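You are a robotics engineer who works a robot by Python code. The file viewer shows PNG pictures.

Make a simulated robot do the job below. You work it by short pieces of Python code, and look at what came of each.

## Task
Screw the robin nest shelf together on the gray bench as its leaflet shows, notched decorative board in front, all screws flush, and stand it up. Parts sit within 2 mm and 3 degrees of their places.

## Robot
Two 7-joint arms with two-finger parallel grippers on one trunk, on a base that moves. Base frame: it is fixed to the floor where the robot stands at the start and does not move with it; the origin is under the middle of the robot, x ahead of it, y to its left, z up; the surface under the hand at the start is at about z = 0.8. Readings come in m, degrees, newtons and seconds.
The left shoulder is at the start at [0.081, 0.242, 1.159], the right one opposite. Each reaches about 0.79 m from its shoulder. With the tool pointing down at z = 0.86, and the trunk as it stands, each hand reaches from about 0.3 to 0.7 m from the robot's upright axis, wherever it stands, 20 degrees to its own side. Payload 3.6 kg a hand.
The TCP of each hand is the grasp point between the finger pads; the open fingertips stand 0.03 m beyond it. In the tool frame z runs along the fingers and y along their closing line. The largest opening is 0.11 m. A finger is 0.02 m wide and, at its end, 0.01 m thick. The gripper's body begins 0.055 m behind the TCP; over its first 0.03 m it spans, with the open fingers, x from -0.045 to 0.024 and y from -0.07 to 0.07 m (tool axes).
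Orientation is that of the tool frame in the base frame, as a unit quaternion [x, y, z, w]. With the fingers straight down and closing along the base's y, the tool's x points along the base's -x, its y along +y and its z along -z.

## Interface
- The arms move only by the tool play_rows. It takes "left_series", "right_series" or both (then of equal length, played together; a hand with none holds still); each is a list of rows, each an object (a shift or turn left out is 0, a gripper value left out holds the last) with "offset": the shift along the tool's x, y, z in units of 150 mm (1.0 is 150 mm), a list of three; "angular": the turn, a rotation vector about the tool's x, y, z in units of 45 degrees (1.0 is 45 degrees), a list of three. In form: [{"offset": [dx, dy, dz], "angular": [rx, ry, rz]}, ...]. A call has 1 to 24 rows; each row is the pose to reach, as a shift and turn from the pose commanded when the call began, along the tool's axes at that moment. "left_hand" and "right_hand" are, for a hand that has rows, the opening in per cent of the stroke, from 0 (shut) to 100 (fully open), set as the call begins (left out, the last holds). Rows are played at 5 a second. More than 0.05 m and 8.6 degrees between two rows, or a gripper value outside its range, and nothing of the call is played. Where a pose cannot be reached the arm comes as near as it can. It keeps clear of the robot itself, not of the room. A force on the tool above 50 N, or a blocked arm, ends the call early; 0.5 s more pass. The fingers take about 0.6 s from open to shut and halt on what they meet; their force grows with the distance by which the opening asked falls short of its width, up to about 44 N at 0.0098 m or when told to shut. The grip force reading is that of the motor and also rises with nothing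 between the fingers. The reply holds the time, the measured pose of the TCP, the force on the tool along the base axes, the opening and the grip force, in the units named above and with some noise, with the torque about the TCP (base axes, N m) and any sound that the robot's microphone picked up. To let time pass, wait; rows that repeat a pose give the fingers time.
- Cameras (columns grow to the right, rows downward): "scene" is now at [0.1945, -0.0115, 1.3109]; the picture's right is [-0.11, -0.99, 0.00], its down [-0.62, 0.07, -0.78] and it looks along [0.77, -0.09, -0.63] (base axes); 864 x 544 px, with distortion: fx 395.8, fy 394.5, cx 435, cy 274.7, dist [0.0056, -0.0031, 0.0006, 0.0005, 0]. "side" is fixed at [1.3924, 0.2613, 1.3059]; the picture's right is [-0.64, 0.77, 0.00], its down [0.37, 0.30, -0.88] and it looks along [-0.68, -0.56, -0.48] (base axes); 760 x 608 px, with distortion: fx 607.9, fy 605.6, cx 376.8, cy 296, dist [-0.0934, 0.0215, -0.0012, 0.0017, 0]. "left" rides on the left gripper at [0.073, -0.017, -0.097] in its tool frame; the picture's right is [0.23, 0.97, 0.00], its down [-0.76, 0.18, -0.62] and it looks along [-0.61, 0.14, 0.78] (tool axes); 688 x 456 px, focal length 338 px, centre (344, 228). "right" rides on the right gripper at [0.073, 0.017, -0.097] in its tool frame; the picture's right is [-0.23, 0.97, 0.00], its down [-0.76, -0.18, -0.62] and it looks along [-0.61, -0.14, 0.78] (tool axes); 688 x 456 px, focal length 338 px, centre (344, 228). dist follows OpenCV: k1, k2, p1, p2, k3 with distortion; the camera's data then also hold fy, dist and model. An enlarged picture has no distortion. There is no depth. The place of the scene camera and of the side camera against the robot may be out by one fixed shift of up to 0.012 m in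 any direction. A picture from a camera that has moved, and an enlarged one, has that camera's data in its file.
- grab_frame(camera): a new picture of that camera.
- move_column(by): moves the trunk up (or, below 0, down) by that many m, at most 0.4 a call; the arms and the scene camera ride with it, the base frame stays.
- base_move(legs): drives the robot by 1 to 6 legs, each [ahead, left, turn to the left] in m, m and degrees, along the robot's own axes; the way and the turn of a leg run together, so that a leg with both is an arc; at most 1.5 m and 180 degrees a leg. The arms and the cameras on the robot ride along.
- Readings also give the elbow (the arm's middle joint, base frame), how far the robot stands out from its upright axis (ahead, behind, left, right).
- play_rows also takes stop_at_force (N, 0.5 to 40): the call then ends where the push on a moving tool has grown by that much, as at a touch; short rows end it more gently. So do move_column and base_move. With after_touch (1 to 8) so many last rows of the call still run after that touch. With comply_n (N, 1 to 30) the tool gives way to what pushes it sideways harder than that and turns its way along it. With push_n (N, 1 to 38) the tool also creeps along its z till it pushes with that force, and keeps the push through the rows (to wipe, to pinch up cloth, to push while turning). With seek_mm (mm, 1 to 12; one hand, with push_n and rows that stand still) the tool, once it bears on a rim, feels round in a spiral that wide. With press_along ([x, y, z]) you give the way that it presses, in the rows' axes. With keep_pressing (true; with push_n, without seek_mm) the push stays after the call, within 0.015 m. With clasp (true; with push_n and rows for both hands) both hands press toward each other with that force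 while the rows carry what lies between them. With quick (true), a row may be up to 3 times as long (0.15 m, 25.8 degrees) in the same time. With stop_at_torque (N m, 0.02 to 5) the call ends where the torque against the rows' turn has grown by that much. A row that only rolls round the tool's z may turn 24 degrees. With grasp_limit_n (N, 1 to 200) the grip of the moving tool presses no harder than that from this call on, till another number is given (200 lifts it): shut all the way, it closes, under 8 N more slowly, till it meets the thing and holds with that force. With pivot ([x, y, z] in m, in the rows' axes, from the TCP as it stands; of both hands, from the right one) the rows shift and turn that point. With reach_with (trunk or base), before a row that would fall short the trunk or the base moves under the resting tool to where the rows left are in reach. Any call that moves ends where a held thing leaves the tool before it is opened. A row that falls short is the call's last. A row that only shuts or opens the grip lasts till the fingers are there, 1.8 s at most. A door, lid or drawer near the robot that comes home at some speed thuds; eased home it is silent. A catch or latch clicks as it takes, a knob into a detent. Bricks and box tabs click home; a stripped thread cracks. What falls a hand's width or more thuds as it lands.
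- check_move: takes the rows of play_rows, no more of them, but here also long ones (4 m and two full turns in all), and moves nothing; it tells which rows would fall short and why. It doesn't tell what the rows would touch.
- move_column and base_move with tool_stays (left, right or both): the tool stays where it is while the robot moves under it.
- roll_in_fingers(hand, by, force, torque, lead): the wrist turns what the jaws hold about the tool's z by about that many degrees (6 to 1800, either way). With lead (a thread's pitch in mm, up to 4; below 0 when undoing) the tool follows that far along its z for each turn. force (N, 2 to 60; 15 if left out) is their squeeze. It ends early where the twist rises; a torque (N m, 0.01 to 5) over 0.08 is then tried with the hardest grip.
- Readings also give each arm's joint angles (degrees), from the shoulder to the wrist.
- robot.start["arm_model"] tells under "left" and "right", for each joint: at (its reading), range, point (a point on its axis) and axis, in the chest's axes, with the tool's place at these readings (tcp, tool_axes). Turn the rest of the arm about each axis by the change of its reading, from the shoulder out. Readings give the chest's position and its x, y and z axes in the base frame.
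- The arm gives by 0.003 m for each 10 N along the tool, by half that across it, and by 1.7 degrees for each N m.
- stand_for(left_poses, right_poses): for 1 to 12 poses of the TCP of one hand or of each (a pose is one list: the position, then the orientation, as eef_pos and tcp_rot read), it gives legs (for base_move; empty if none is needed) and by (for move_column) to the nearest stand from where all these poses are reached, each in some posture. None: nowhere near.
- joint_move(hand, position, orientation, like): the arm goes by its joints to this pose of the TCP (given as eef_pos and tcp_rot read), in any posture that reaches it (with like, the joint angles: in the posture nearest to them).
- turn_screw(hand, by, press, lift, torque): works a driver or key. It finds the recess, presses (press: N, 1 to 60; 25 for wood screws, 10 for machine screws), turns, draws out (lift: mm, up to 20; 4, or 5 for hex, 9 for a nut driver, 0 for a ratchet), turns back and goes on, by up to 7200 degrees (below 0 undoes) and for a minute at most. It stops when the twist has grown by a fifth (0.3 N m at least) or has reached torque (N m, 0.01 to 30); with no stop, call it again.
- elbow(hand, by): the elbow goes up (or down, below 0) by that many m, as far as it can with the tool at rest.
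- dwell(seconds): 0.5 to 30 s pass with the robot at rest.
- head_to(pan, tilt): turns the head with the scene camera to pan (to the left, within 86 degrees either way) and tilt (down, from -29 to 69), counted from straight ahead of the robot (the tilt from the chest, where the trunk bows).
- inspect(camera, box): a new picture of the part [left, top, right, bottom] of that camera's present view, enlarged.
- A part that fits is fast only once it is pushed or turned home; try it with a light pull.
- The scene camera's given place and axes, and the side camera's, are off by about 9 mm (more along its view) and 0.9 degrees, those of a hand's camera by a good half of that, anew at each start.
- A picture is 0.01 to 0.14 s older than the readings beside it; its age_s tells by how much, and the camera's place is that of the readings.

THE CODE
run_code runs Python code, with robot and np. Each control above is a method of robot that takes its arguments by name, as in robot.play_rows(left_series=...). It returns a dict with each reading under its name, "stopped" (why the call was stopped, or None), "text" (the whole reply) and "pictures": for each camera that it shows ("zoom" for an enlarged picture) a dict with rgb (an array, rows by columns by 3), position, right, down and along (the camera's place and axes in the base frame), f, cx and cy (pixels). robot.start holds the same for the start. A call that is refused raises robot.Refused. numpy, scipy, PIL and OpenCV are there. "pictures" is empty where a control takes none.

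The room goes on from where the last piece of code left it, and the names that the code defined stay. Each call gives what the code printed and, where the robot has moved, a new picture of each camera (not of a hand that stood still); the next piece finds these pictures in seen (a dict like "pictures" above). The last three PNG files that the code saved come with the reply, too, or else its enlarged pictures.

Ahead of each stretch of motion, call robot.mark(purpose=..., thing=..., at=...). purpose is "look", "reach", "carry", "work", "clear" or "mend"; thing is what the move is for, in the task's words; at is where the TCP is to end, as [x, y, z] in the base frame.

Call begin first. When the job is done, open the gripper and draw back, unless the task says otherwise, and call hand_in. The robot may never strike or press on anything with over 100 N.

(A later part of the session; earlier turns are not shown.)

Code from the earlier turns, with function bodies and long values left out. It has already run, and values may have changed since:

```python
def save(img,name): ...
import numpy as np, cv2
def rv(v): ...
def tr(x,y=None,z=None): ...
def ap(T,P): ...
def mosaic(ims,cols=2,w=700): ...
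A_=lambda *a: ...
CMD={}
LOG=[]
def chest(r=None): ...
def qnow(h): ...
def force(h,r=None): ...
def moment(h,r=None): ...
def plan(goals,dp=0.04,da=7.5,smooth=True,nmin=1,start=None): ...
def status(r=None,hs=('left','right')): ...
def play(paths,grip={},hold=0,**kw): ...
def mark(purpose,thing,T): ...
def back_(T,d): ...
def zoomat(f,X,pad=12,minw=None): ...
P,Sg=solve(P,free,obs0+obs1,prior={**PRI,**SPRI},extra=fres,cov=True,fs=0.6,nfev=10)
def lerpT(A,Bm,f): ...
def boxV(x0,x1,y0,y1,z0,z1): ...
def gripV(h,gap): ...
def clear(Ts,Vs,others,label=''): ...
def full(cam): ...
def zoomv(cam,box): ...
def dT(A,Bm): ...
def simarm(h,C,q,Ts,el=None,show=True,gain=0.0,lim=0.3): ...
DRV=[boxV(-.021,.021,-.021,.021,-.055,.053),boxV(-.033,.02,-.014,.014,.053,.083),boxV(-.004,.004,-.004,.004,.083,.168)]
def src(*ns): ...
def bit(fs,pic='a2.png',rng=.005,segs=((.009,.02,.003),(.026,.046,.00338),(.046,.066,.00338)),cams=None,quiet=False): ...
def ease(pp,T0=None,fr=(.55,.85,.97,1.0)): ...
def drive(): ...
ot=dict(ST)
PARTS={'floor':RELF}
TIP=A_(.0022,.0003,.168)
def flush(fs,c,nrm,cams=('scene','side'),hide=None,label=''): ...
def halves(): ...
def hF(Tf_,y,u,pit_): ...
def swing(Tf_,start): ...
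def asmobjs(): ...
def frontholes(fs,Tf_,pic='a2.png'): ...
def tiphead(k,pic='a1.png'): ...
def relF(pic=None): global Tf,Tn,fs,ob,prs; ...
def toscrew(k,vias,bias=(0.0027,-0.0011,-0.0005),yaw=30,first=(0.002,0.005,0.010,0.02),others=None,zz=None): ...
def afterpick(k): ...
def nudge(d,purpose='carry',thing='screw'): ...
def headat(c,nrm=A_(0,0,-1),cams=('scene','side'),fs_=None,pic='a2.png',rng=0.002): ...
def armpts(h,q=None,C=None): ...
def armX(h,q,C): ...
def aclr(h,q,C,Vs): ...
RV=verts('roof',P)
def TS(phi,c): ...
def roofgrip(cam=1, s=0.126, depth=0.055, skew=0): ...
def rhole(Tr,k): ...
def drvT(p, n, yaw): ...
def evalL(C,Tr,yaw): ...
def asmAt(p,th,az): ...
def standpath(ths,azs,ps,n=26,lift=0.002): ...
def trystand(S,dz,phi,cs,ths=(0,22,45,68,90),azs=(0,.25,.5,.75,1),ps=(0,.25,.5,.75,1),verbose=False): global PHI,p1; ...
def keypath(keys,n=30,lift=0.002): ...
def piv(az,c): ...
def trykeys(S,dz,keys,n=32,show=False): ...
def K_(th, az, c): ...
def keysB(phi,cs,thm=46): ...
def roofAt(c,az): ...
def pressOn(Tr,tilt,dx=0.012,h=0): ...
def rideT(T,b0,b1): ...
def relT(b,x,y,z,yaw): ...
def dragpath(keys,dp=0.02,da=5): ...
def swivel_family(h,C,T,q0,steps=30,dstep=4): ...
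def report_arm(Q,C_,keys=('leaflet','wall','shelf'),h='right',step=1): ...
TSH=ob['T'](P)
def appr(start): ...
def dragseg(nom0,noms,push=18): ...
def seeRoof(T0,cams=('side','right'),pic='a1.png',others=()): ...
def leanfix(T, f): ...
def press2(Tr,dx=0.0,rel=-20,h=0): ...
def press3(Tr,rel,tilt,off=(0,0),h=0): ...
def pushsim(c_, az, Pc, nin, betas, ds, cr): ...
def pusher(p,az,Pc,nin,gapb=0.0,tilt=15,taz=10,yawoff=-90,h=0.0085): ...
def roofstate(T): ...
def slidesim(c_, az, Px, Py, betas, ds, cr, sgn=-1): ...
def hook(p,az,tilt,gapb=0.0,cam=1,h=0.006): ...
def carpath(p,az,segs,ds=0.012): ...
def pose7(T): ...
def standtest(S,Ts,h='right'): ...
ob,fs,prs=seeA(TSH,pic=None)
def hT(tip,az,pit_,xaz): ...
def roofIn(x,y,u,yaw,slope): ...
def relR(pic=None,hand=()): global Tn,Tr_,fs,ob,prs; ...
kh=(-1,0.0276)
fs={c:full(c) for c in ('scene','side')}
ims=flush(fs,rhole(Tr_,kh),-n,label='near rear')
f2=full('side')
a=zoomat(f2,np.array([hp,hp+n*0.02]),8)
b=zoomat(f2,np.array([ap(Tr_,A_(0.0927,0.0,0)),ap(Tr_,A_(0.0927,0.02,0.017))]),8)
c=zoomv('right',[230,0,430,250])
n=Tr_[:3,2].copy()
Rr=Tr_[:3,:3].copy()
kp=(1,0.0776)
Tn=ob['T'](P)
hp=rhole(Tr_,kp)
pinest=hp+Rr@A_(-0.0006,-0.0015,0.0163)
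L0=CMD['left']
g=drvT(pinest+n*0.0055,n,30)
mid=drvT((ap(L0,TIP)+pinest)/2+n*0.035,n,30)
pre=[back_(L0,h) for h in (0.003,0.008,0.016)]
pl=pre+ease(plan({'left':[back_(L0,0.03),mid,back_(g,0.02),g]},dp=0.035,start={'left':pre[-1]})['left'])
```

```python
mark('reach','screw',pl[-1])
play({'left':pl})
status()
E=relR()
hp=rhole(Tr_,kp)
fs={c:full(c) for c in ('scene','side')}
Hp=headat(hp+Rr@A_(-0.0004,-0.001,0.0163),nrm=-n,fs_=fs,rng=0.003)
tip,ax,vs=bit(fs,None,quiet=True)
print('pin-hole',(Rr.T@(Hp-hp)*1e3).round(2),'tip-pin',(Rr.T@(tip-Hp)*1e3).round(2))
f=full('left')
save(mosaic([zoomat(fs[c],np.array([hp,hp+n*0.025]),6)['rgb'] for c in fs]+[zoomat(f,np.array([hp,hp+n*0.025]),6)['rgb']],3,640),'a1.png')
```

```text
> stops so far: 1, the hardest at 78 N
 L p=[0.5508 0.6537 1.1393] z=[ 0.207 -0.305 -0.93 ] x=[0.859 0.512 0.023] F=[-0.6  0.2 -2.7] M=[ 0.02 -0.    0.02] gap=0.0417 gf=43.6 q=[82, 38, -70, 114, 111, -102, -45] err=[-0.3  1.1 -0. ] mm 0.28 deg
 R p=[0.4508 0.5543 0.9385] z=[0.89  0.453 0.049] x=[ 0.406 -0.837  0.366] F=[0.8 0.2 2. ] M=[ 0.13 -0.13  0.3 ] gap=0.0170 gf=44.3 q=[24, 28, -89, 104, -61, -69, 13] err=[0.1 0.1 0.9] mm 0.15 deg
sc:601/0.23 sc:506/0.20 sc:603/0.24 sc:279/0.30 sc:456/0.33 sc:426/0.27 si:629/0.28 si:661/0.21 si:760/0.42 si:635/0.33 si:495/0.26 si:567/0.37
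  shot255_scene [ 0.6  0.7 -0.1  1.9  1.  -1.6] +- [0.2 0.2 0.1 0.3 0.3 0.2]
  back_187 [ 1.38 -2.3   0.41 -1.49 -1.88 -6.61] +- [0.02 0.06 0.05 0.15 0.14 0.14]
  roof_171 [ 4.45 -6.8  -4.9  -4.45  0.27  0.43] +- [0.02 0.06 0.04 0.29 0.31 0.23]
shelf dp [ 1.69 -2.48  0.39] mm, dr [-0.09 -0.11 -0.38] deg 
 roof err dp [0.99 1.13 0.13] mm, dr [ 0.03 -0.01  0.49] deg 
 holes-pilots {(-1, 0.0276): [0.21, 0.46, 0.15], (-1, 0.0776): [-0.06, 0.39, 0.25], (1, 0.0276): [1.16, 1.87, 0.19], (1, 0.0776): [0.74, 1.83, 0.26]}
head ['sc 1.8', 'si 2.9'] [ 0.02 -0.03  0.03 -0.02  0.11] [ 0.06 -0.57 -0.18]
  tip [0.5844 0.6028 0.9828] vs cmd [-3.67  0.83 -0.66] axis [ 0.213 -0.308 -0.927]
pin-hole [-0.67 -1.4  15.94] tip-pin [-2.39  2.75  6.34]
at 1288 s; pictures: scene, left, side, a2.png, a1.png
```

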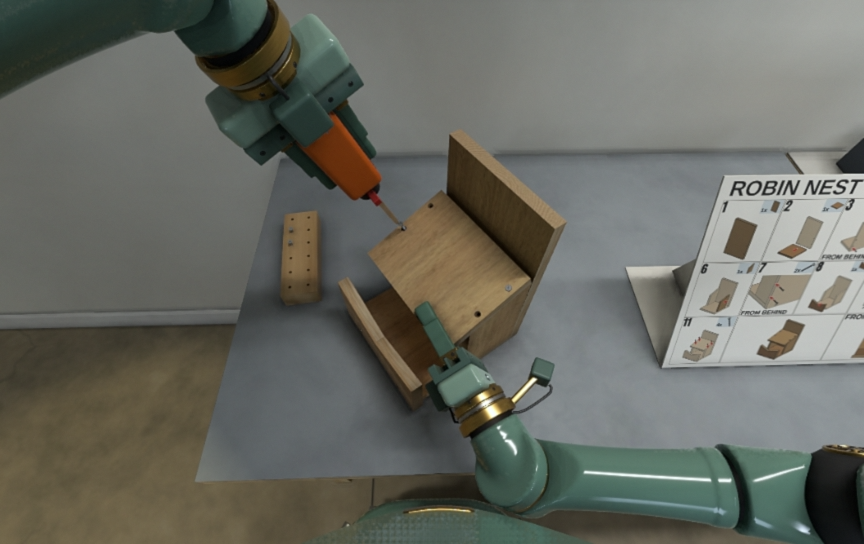

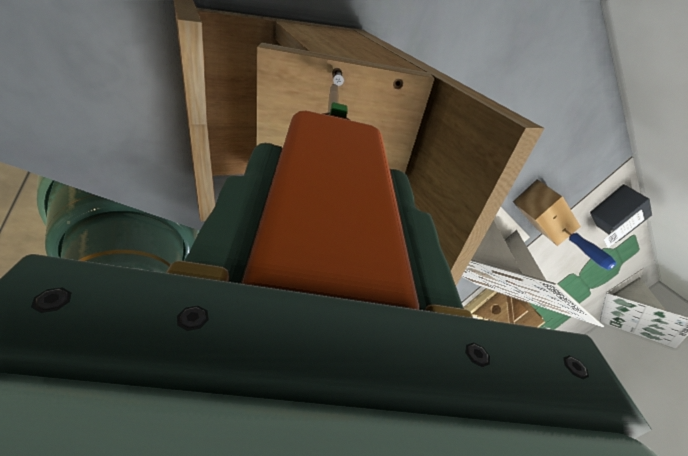

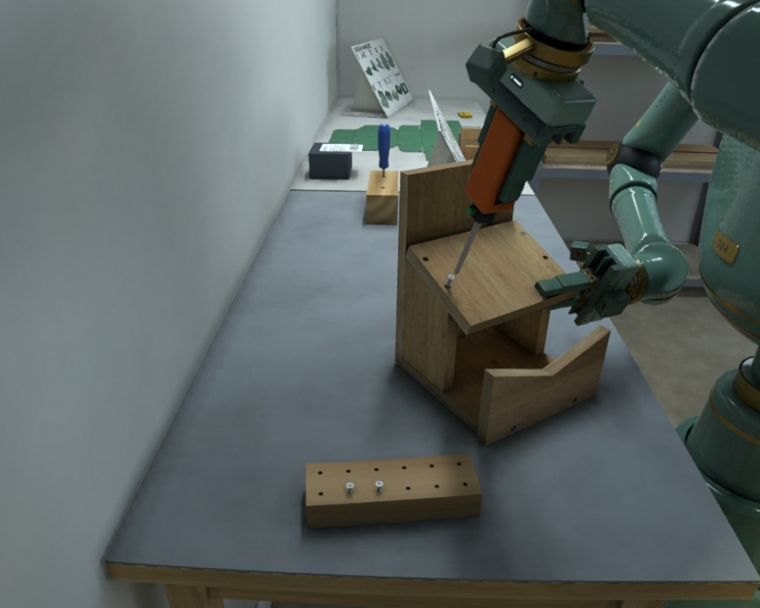

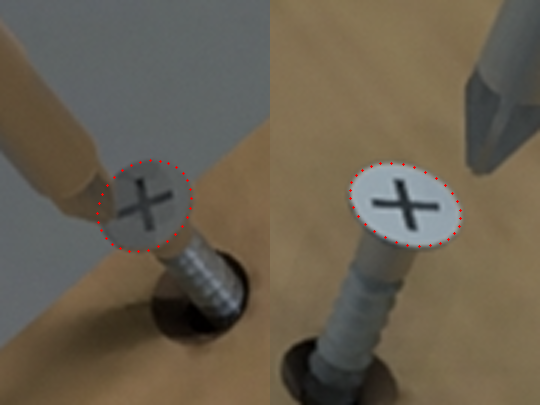

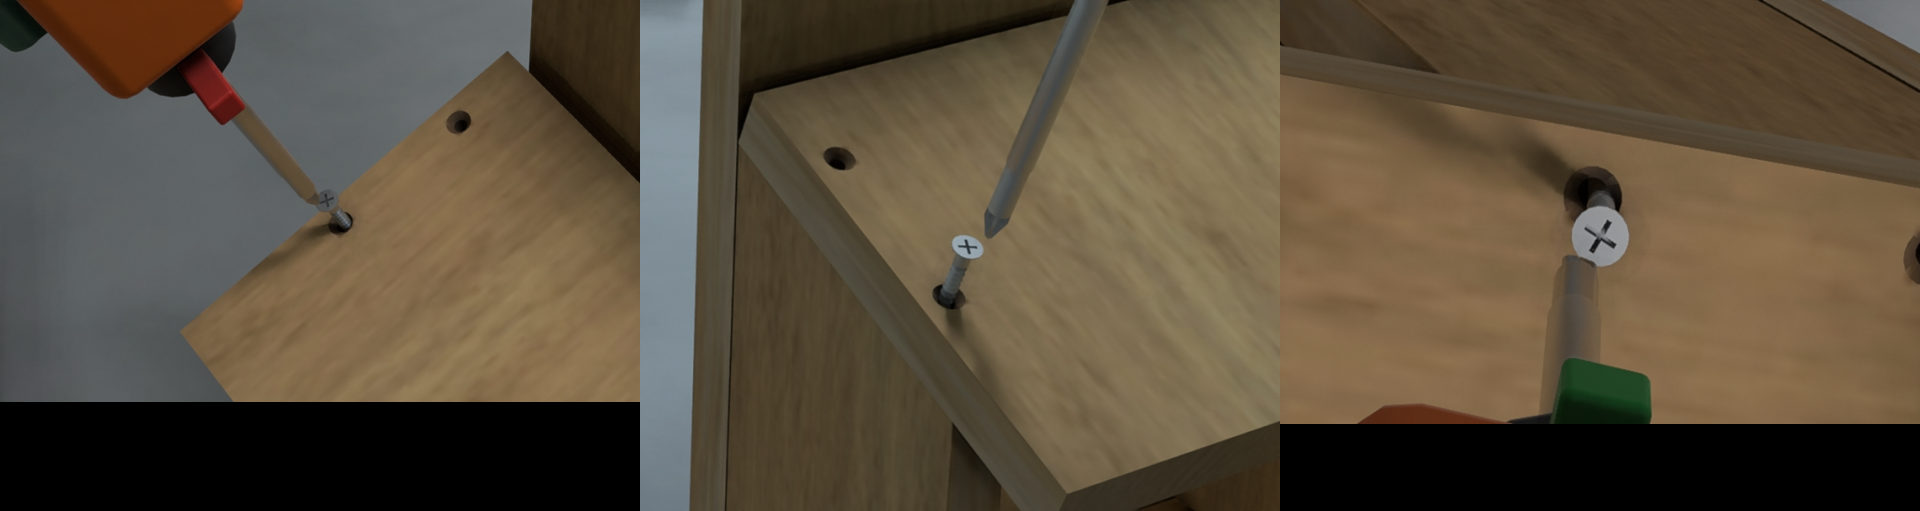

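```python
print(len(LOG), list(LOG[-1].keys()))
for i,r in enumerate(LOG):
    try:
        fl=np.array(r['left_force']); fr=np.array(r['right_force'])
    except Exception as e:
        continue
    s=r.get('stopped') or ''
    if 'stand' in s or np.linalg.norm(fl[:2])>4.5:
        print(i,round(r['time_s']),np.round(r['left_eef_pos'],3).tolist(),fl.round(1).tolist(),fr.round(1).tolist(),np.round(r['right_moment'],2).tolist(),s[:50])
```

```text
250 ['stopped', 'text', 'time_s', 'left_eef_pos', 'left_tcp_rot', 'left_wrist_force', 'left_moment', 'left_finger_gap', 'left_finger_force', 'left_joint angles', 'left_elbow', 'right_eef_pos', 'right_tcp_rot', 'right_wrist_force', 'right_moment', 'right_finger_gap', 'right_finger_force', 'right_joint angles', 'right_elbow', "left joints allow a turn about the tool's z of", 'trunk travel left (down, up)', 'robot x, y, heading', 'stands out', 'chest position', 'chest axes', 'head pan, tilt', 'stops so far']
at 1288 s; pictures: none, as the robot has not moved
```

```python
for i,r in enumerate(LOG):
    fl=np.array(r['left_wrist_force']); fr=np.array(r['right_wrist_force'])
    s=r.get('stopped') or ''
    if 'stand' in s or np.linalg.norm(fl[:2])>3.5:
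        print(i,round(r['time_s']),np.round(r['left_eef_pos'],3).tolist(),fl.round(1).tolist(),np.round(r['left_moment'],2).tolist(),'R',fr.round(1).tolist(),np.round(r['right_moment'],2).tolist(),s[:40])
```

```text
72 225 [0.842, -0.037, 1.156] [0.2, 0.9, -2.6] [0.14, 0.02, 0.02] R [-0.2, -0.6, -4.4] [0.29, 0.06, 0.03] the driver has come to a stand: the scre
90 340 [0.745, -0.0, 1.076] [1.9, 6.0, -2.6] [0.66, -0.08, -0.28] R [-0.8, -6.0, -4.7] [0.23, 0.05, 0.17] 
91 346 [0.744, 0.001, 1.075] [1.4, 4.8, -2.9] [0.52, -0.16, -0.21] R [-1.6, -4.5, -3.2] [0.2, -0.06, 0.14] 
92 348 [0.745, -0.001, 1.075] [1.1, 9.3, -3.5] [1.11, -0.28, -0.41] R [-1.3, -7.8, -3.3] [0.03, 0.07, 0.28] 
93 354 [0.745, -0.002, 1.075] [2.2, 8.3, -3.3] [0.99, -0.29, -0.39] R [-1.2, -7.5, -2.8] [-0.08, 0.03, 0.21] 
94 355 [0.745, -0.002, 1.075] [2.4, 9.0, -4.6] [1.03, -0.39, -0.34] R [-1.9, -8.4, -2.0] [0.01, -0.02, 0.18] 
95 371 [0.745, -0.002, 1.075] [1.6, 5.7, -4.0] [0.81, -0.28, -0.32] R [-1.3, -6.2, -2.6] [-0.02, 0.07, 0.18] 
98 407 [0.733, -0.011, 1.157] [-0.1, -0.4, -3.4] [-0.12, 0.04, 0.0] R [0.9, 0.5, -3.4] [0.08, 0.06, -0.05] the driver has come to a stand: the scre
127 581 [0.895, 0.249, 1.078] [-1.2, -0.6, -3.5] [0.07, 0.13, -0.01] R [-0.1, -1.0, -2.4] [-0.58, 0.49, -0.12] the driver has come to a stand: the scre
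129 586 [0.795, 0.201, 1.025] [-2.0, 5.0, -3.7] [0.76, 0.5, 0.03] R [2.9, -3.1, -3.2] [-0.58, 0.45, -0.32] 
130 587 [0.795, 0.2, 1.025] [-2.7, 5.8, -0.5] [1.03, 0.62, 0.0] R [5.1, -6.3, -3.0] [-0.53, 0.36, -0.69] 
131 595 [0.795, 0.2, 1.024] [-3.7, 5.6, -4.0] [0.89, 0.62, 0.02] R [3.9, -5.4, -3.2] [-0.47, 0.43, -0.59] 
132 596 [0.795, 0.198, 1.024] [-4.2, 6.6, -4.0] [1.04, 0.64, 0.0] R [2.7, -7.6, -2.7] [-0.47, 0.49, -0.5] 
133 614 [0.796, 0.197, 1.026] [-3.5, 4.3, -3.4] [0.72, 0.58, 0.0] R [2.7, -3.6, -4.0] [-0.51, 0.47, -0.42] 
136 643 [0.845, 0.209, 1.078] [-0.1, 0.6, -3.4] [-0.01, -0.03, -0.03] R [0.5, 0.2, -6.2] [-0.48, 0.61, 0.0] the driver has come to a stand: the scre
152 810 [0.942, 0.076, 1.078] [0.2, 0.2, -3.4] [0.1, -0.03, -0.01] R [-0.8, -0.9, -3.6] [-0.49, 0.48, -0.03] the driver has come to a stand: the scre
154 841 [0.995, 0.117, 1.077] [0.2, -0.8, -3.4] [0.0, 0.03, -0.01] R [-1.7, 0.4, -3.6] [-0.44, 0.51, 0.01] the driver has come to a stand: the scre
190 1026 [0.623, -0.137, 1.175] [-0.1, 0.4, -3.0] [-0.07, -0.08, 0.0] R [-0.1, 1.0, -5.0] [0.0, 0.1, -0.11] the driver has come to a stand: the scre
192 1055 [0.674, -0.042, 1.175] [0.7, 0.6, -3.3] [-0.05, -0.08, -0.03] R [-0.9, 0.9, -3.7] [0.05, 0.07, -0.02] the driver has come to a stand: the scre
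248 1285 [0.681, -0.039, 1.137] [0.4, 0.6, -4.4] [0.02, 0.03, 0.0] R [0.5, -1.4, -0.3] [0.02, 0.12, 0.14] the driver has come to a stand: the scre
at 1288 s; pictures: none, as the robot has not moved
```

```python
a=zoomv('side',[500,416,532,442]); b=zoomv('side',[562,388,594,414]); c=zoomv('scene',[494,278,524,298]); d=zoomv('side',[508,222,540,248])
save(mosaic([a['rgb'],b['rgb'],c['rgb'],d['rgb']],4,480),'a1.png')
print({k_:dT(v,np.eye(4)) if np.shape(v)==(4,4) else v for k_,v in PARTS.items()})
```

```text
{'floor': 'dp [-0.26  0.55  0.3 ] mm, dr [-0.09 -0.07  0.01] deg', 'sideN': 'dp [83.3  0.4 18.2] mm, dr [0. 0. 0.] deg', 'sideF': 'dp [-84.7   0.4  18. ] mm, dr [0.  0.7 0. ] deg', 'front': 'dp [ -0.62 174.75   0.14] mm, dr [ 0.01 -0.37 -0.04] deg'}
at 1288 s; pictures: a1.png
```

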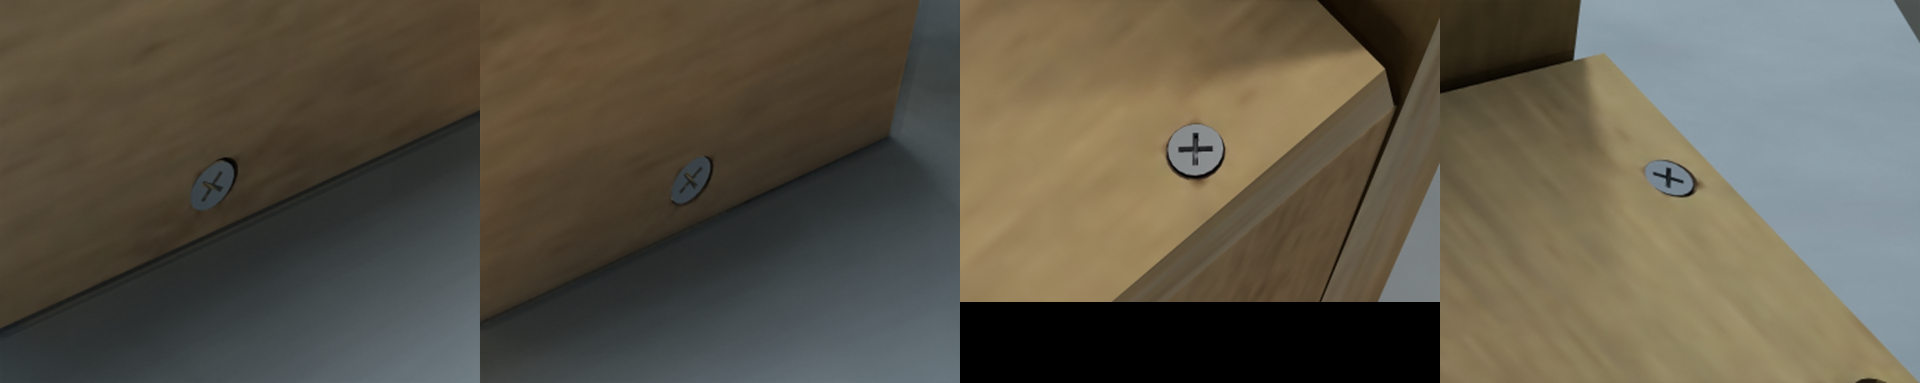

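```python
tp=Rr.T@(tip-Hp)
t_=A_(-0.287,0.958,0)
L0=CMD['left']
def Lat(v): return tr(*(Rr@(np.array(v)-tp)))@L0
s0=-t_*0.0095
w=[Lat(A_(0.000,-0.003,0.006)),Lat(s0+A_(0,0,0.003)),Lat(s0+A_(0,0,-0.002)),Lat(s0+A_(0,0,-0.006)),Lat(s0+A_(0,0,-0.008))]
mark('mend','roof',w[-1])
play({'left':w})
status()
fs={c:full(c) for c in ('scene','side')}
tip2,ax,vs=bit(fs,None,quiet=True)
print('tip-pin',(Rr.T@(tip2-Hp)*1e3).round(2))
f=full('left')
save(mosaic([zoomat(fs[c],np.array([hp,hp+n*0.025]),6)['rgb'] for c in fs]+[zoomat(f,np.array([hp,hp+n*0.025]),6)['rgb']],3,640),'a1.png')
```

```text
> stops so far: 1, the hardest at 78 N
 L p=[0.5637 0.6433 1.1302] z=[ 0.207 -0.305 -0.93 ] x=[0.859 0.512 0.023] F=[ 0.6  0.4 -3.1] M=[ 0.04 -0.    0.03] gap=0.0417 gf=43.6 q=[81, 36, -70, 110, 109, -101, -47] err=[-0.9  1.3 -0.2] mm 0.28 deg
 R p=[0.4508 0.5543 0.9385] z=[0.89  0.453 0.049] x=[ 0.406 -0.837  0.366] F=[ 0.9 -1.1  2.4] M=[-0.03  0.05  0.07] gap=0.0170 gf=43.8 q=[24, 28, -89, 104, -61, -69, 13] err=[0.1 0.1 0.9] mm 0.15 deg
  tip [0.598  0.5935 0.9734] vs cmd [-3.54  2.03 -1.02] axis [ 0.214 -0.298 -0.93 ]
tip-pin [ 3.52 -8.12 -7.99]
at 1290 s; pictures: scene, left, side, a1.png
```

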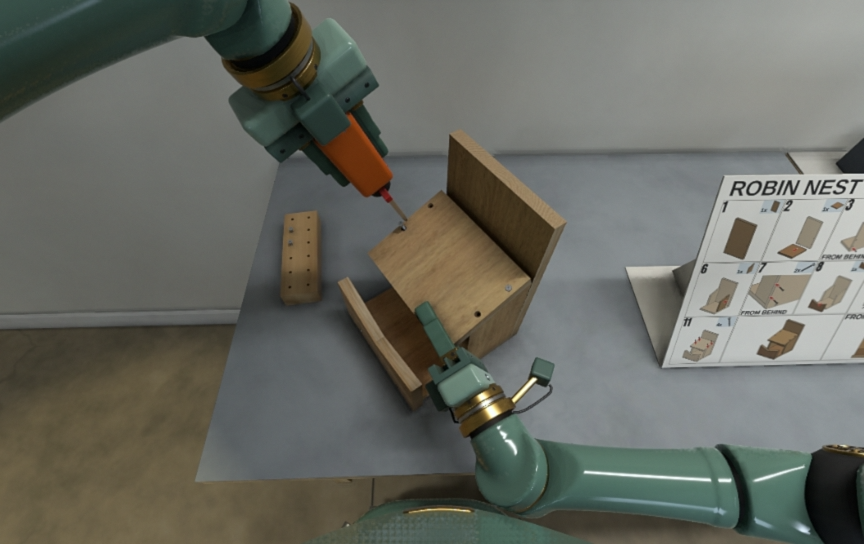

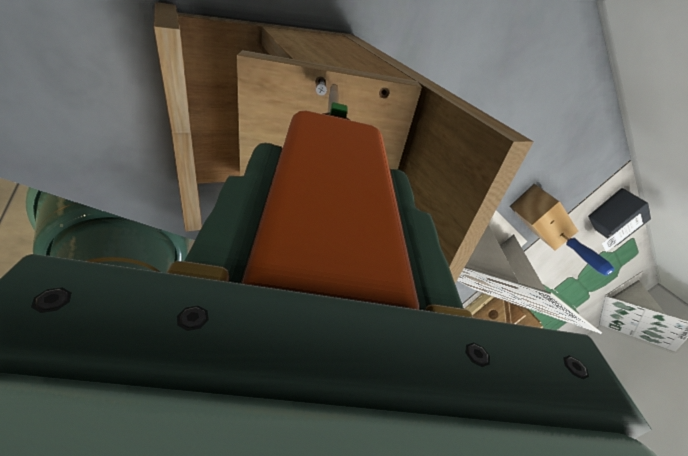

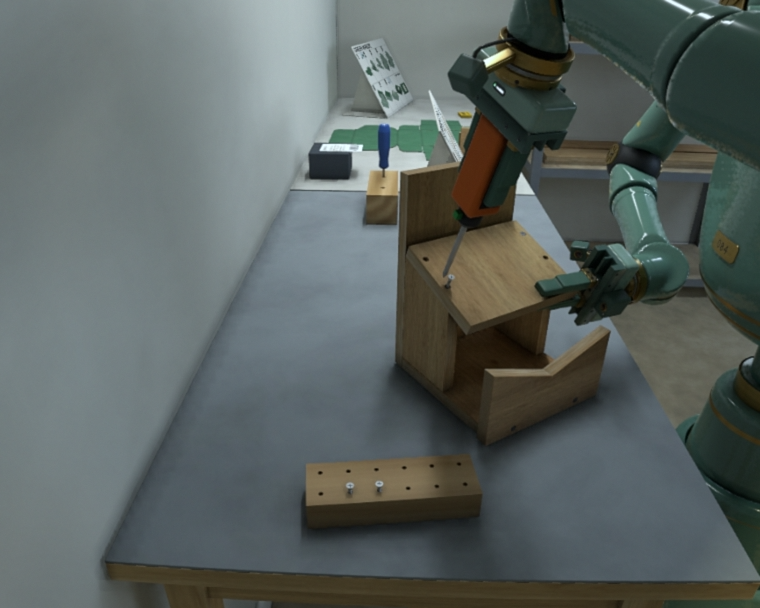

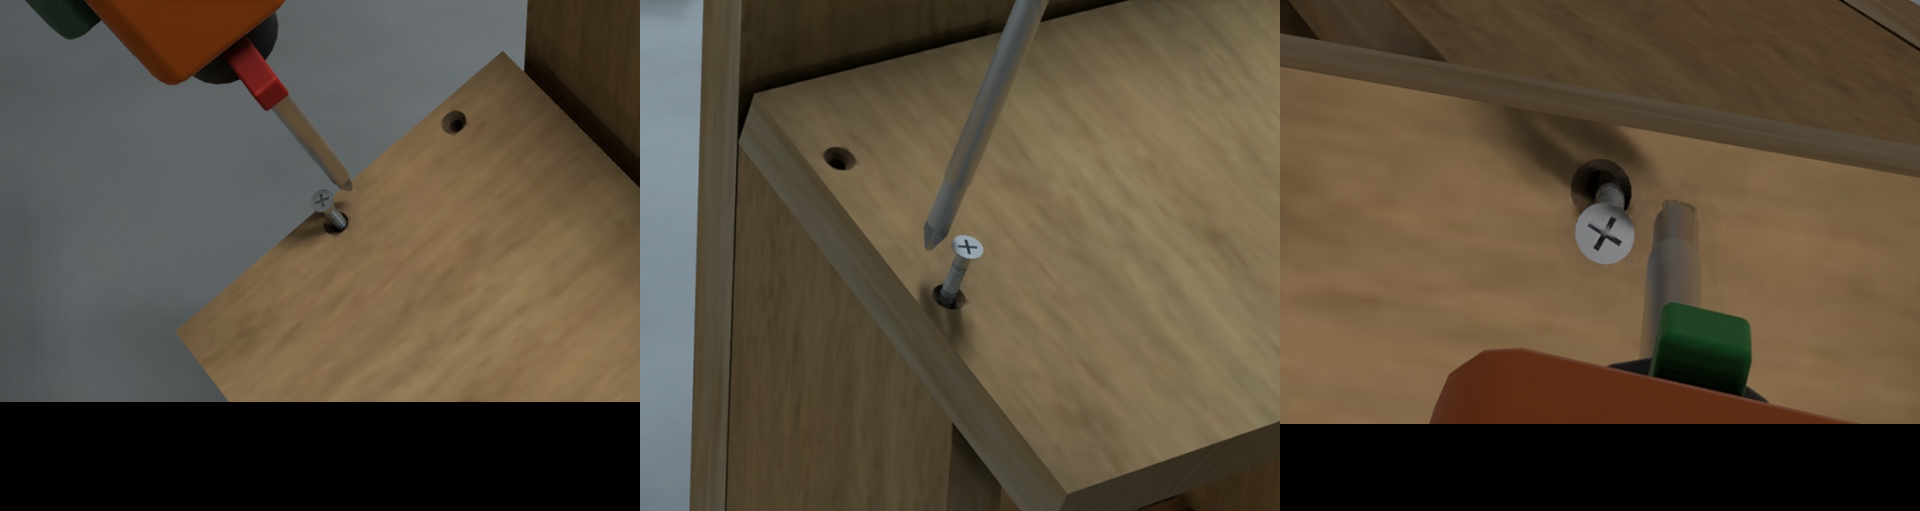

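```python
LM0=CMD['left'].copy(); RM0=CMD['right'].copy()
def Rtw(deg,dx,dy,base=None):
    b=RM0 if base is None else base
    T=b.copy(); T[:3,:3]=rv(n*np.radians(deg))@b[:3,:3]; T[:3,3]=b[:3,3]+Rr@A_(dx,dy,0); return T
gL=tr(*(Rr@A_(-0.00275,0.0055,0)))@LM0
gR=Rtw(-1.6,0.0012,-0.0008)
fl=(0.35,0.6,0.85,1,1,1,1); fr=(0,0.15,0.45,0.75,1,1,1)
mark('mend','roof',gR)
play({'left':[lerpT(LM0,gL,f) for f in fl],'right':[lerpT(RM0,gR,f) for f in fr]})
status()
print('R moment about n',moment('right')@n,'R force roof',(Rr.T@force('right')).round(1),'L',(Rr.T@(force('left')+A_(0,0,3.2))).round(1))
E=relR()
hp=rhole(Tr_,kp)
fs={c:full(c) for c in ('scene','side','left')}
save(mosaic([zoomat(fs[c],np.array([hp,hp+n*0.025]),6)['rgb'] for c in fs],3,640),'a1.png')
```

```text
> left_mean force: [0.08, -2.71, -2.52]
  > right_mean force: [-0.33, 2.78, 0.91]
  > stops so far: 1, the hardest at 78 N
 L p=[0.5577 0.6451 1.1287] z=[ 0.217 -0.311 -0.925] x=[0.857 0.515 0.029] F=[ 2.  -1.3 -2.7] M=[-0.21 -0.33  0.05] gap=0.0417 gf=43.5 q=[80, 37, -70, 112, 108, -100, -46] err=[-1.7  0.5  0.4] mm 0.71 deg
 R p=[0.451  0.5543 0.9385] z=[0.892 0.449 0.05 ] x=[ 0.403 -0.839  0.365] F=[-2.4  1.3  0.4] M=[-0.14  0.22  0.69] gap=0.0170 gf=43.8 q=[24, 28, -88, 104, -61, -69, 14] err=[-1.1  0.1  0.6] mm 1.39 deg
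R moment about n 0.7357903425165343 R force roof [-1.2  2.1  1.3] L [ 0.9 -2.2 -0.4]
sc:600/0.24 sc:507/0.21 sc:609/0.24 sc:277/0.30 sc:456/0.31 sc:421/0.26 si:629/0.25 si:659/0.21 si:751/0.41 si:631/0.33 si:489/0.26 si:562/0.38
  shot259_scene [ 0.5  0.7 -0.1  2.   1.  -1.8] +- [0.2 0.1 0.1 0.3 0.3 0.2]
  back_188 [ 1.34 -2.26  0.5  -1.9  -2.19 -6.76] +- [0.02 0.06 0.05 0.16 0.14 0.14]
  roof_171 [ 4.53 -6.82 -4.87 -4.52 -0.15 -0.47] +- [0.02 0.06 0.04 0.29 0.31 0.23]
shelf dp [ 1.7  -2.5   0.48] mm, dr [-0.11 -0.13 -0.39] deg 
 roof err dp [1.   1.03 0.05] mm, dr [ 0.04 -0.01  0.44] deg 
 holes-pilots {(-1, 0.0276): [0.24, 0.42, 0.08], (-1, 0.0776): [0.0, 0.35, 0.19], (1, 0.0276): [1.19, 1.7, 0.12], (1, 0.0776): [0.8, 1.65, 0.19]}
at 1291 s; pictures: scene, left, side, a1.png
```

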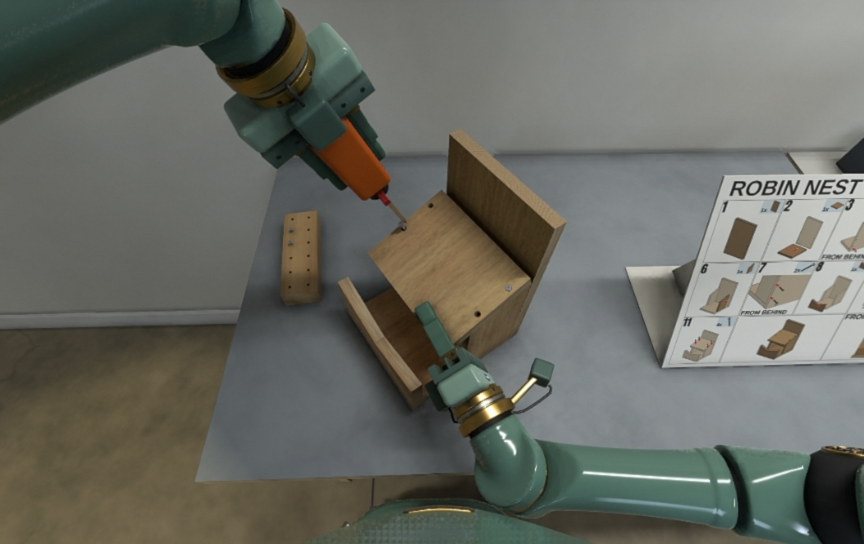

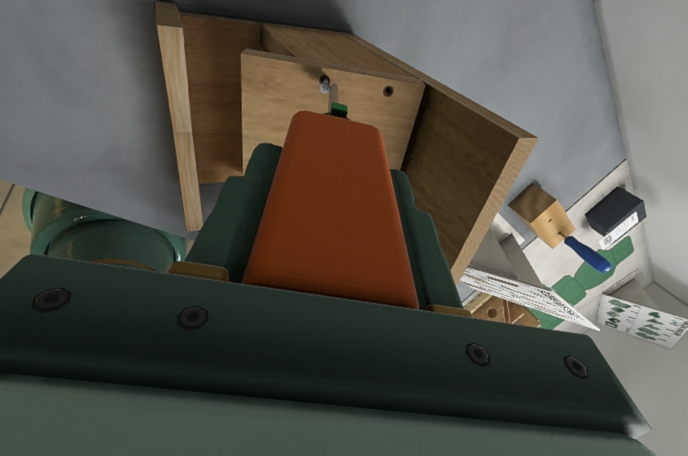

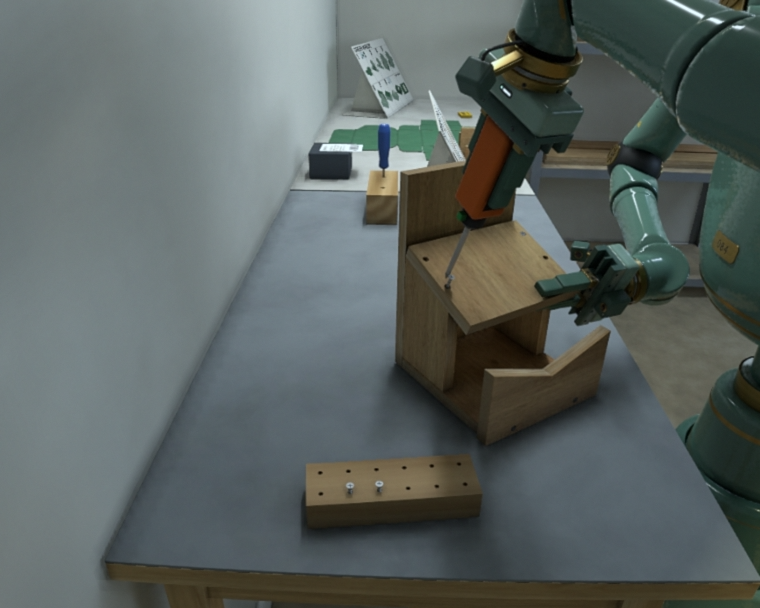

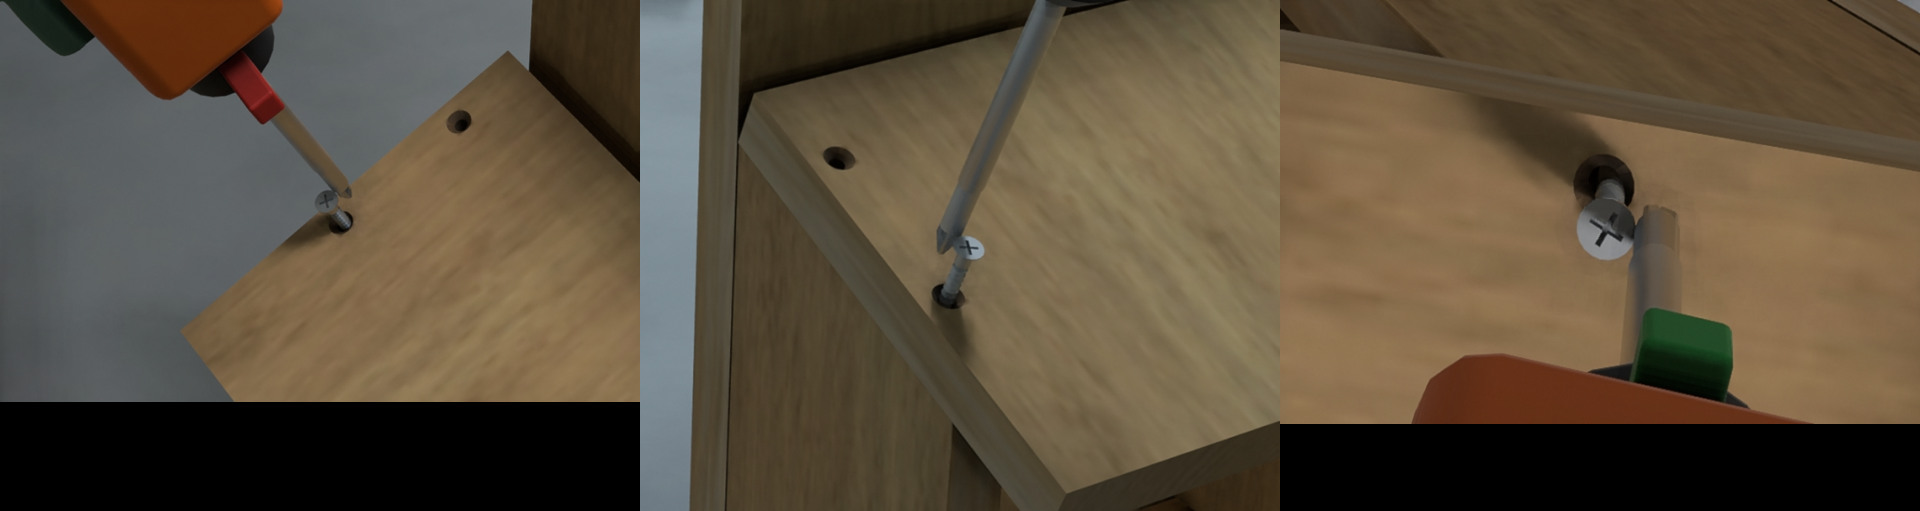

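```python
L1=CMD['left'].copy(); R1=CMD['right'].copy()
gL=tr(*(Rr@A_(-0.0005,0.0015,0)))@L1
gR=Rtw(-2.25,0.002,-0.001)
f_=(0.4,0.8,1,1,1,1,1,1)
mark('mend','roof',gR)
play({'left':[lerpT(L1,gL,f) for f in f_],'right':[lerpT(R1,gR,f) for f in f_]})
status()
def mendlook():
    global E,hp,fs
    print('R moment about n',round(moment('right')@n,2),'R force roof',(Rr.T@force('right')).round(1),'L',(Rr.T@(force('left')+A_(0,0,3.2))).round(1))
    E=relR()
    hp=rhole(Tr_,kp)
    fs={c:full(c) for c in ('scene','side','left')}
    save(mosaic([zoomat(fs[c],np.array([hp,hp+n*0.025]),6)['rgb'] for c in fs],3,640),'a1.png')
mendlook()
```

```text
> left_mean force: [-0.06, -3.08, -2.84]
  > right_mean force: [-0.57, 2.96, 0.67]
  > stops so far: 1, the hardest at 78 N
 L p=[0.5573 0.6455 1.1288] z=[ 0.219 -0.312 -0.924] x=[0.857 0.515 0.029] F=[ 1.9 -2.  -2.2] M=[-0.28 -0.36  0.07] gap=0.0417 gf=43.6 q=[80, 37, -70, 112, 108, -100, -46] err=[-0.9 -0.1  1. ] mm 0.81 deg
 R p=[0.4512 0.5545 0.9385] z=[0.896 0.441 0.054] x=[ 0.393 -0.844  0.366] F=[-2.9  1.8  0.7] M=[-0.23  0.21  0.64] gap=0.0170 gf=44.1 q=[24, 27, -88, 104, -61, -69, 14] err=[-1.6 -0.   0.5] mm 1.44 deg
R moment about n 0.71 R force roof [-1.3  2.7  1.8] L [ 0.4 -2.9 -0.1]
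sc:608/0.24 sc:508/0.21 sc:609/0.23 sc:278/0.30 sc:451/0.29 sc:423/0.25 si:627/0.28 si:660/0.22 si:758/0.41 si:629/0.33 si:491/0.25 si:561/0.38
  shot261_scene [ 0.6  0.9 -0.1  2.2  1.  -2.1] +- [0.2 0.1 0.1 0.3 0.3 0.2]
  back_189 [ 1.34 -2.28  0.53 -2.08 -2.35 -7.14] +- [0.02 0.06 0.05 0.18 0.15 0.14]
  roof_171 [ 4.71 -6.88 -4.83 -4.37 -0.59 -2.15] +- [0.02 0.06 0.04 0.29 0.31 0.23]
shelf dp [ 1.72 -2.55  0.5 ] mm, dr [-0.12 -0.13 -0.41] deg 
 roof err dp [0.99 0.89 0.02] mm, dr [ 0.05 -0.    0.36] deg 
 holes-pilots {(-1, 0.0276): [0.27, 0.39, 0.06], (-1, 0.0776): [0.11, 0.32, 0.17], (1, 0.0276): [1.22, 1.45, 0.08], (1, 0.0776): [0.91, 1.4, 0.16]}
at 1293 s; pictures: scene, side, a1.png
```

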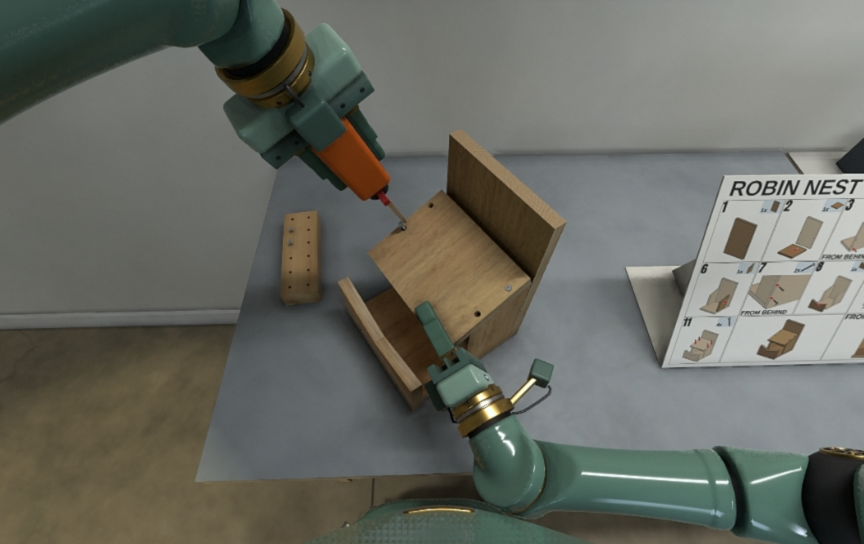

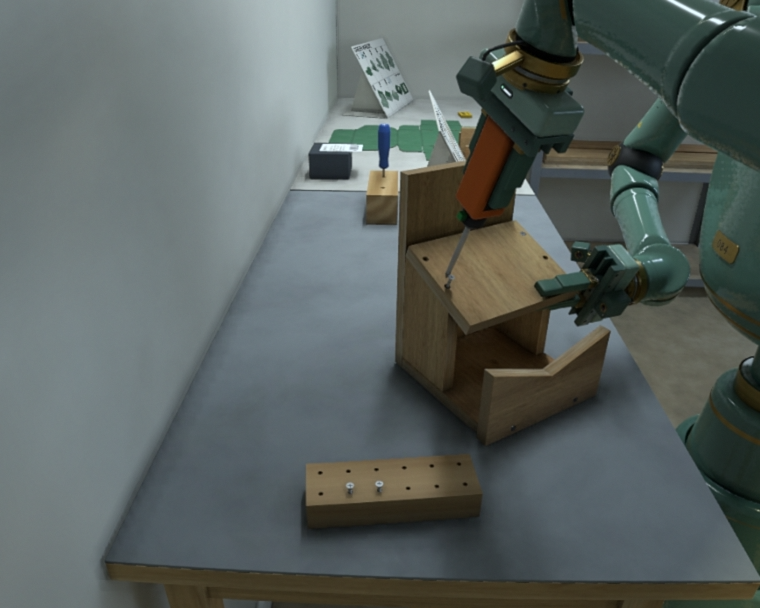

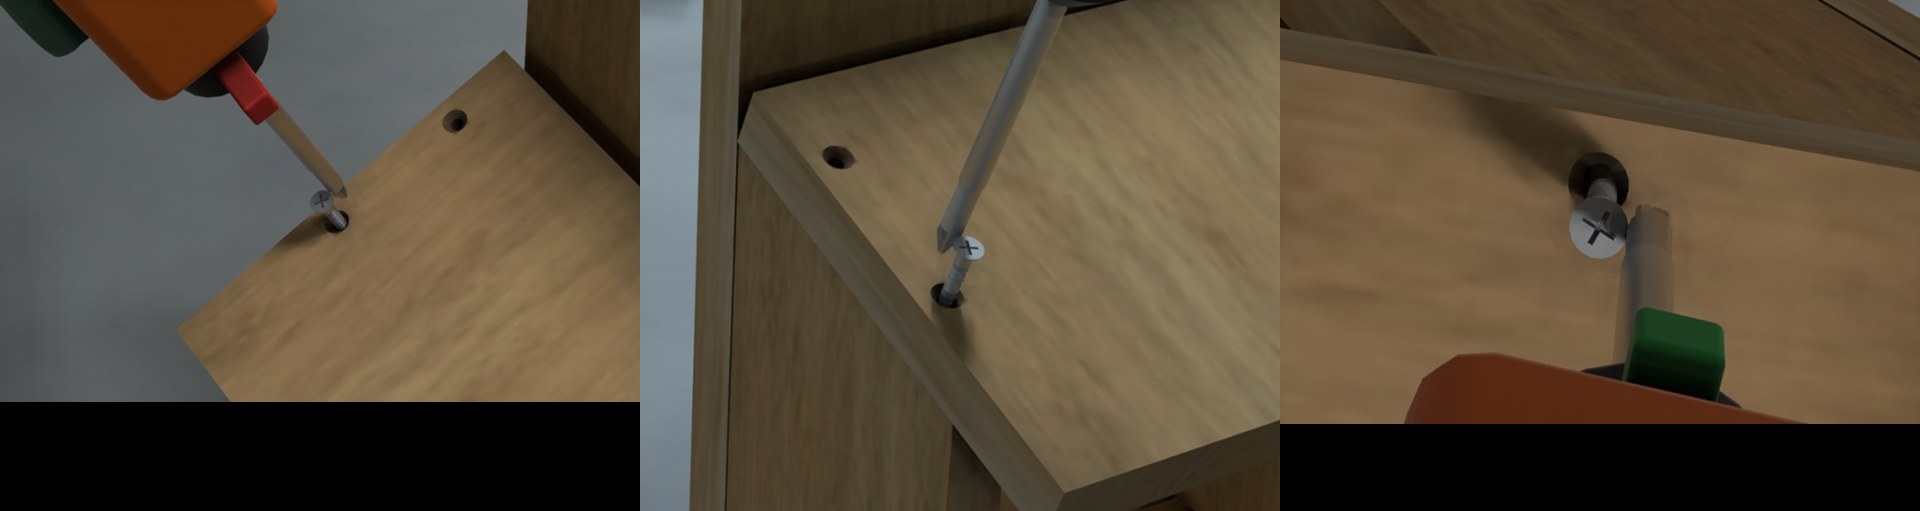

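```python
R1=CMD['right'].copy()
gR=Rtw(-2.5,0.0033,-0.001)
mark('mend','roof',gR)
play({'right':[lerpT(R1,gR,f) for f in (0.4,0.8)+(1,)*10]})
status()
mendlook()
```

```text
> left_mean force: [0.19, -3.12, -2.3]
  > right_mean force: [-1.03, 4.33, 0.66]
  > stops so far: 1, the hardest at 78 N
 L p=[0.5571 0.6467 1.1296] z=[ 0.22  -0.316 -0.923] x=[0.857 0.514 0.028] F=[ 2.3 -2.4 -1.3] M=[-0.31 -0.4   0.07] gap=0.0417 gf=43.7 q=[80, 37, -70, 112, 108, -100, -46] err=[-1.1  1.2  1.8] mm 1.00 deg
 R p=[0.4515 0.5549 0.9377] z=[0.899 0.435 0.055] x=[ 0.388 -0.846  0.366] F=[-3.5  1.8  1. ] M=[-0.05  0.25  0.6 ] gap=0.0170 gf=43.6 q=[23, 27, -88, 104, -61, -70, 14] err=[-2.4 -0.4 -0.3] mm 1.34 deg
R moment about n 0.64 R force roof [-1.9  2.9  2.2] L [ 0.5 -3.8  0.5]
sc:609/0.23 sc:510/0.21 sc:606/0.23 sc:281/0.28 sc:459/0.29 sc:426/0.24 si:624/0.26 si:665/0.21 si:765/0.41 si:635/0.34 si:489/0.25 si:572/0.37
  shot263_scene [ 0.8  0.9 -0.   2.1  0.7 -1.8] +- [0.2 0.1 0.1 0.3 0.3 0.2]
  back_190 [ 1.37 -2.35  0.4  -1.47 -2.1  -8.27] +- [0.02 0.06 0.05 0.19 0.15 0.14]
  roof_171 [ 4.86 -6.9  -4.83 -3.95 -0.77 -4.25] +- [0.02 0.06 0.04 0.29 0.31 0.23]
shelf dp [ 1.73 -2.52  0.38] mm, dr [-0.08 -0.12 -0.47] deg 
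 roof err dp [0.97 0.85 0.11] mm, dr [0.03 0.01 0.31] deg 
 holes-pilots {(-1, 0.0276): [0.27, 0.43, 0.15], (-1, 0.0776): [0.16, 0.37, 0.25], (1, 0.0276): [1.23, 1.32, 0.15], (1, 0.0776): [0.96, 1.28, 0.21]}
at 1295 s; pictures: scene, side, a1.png
```

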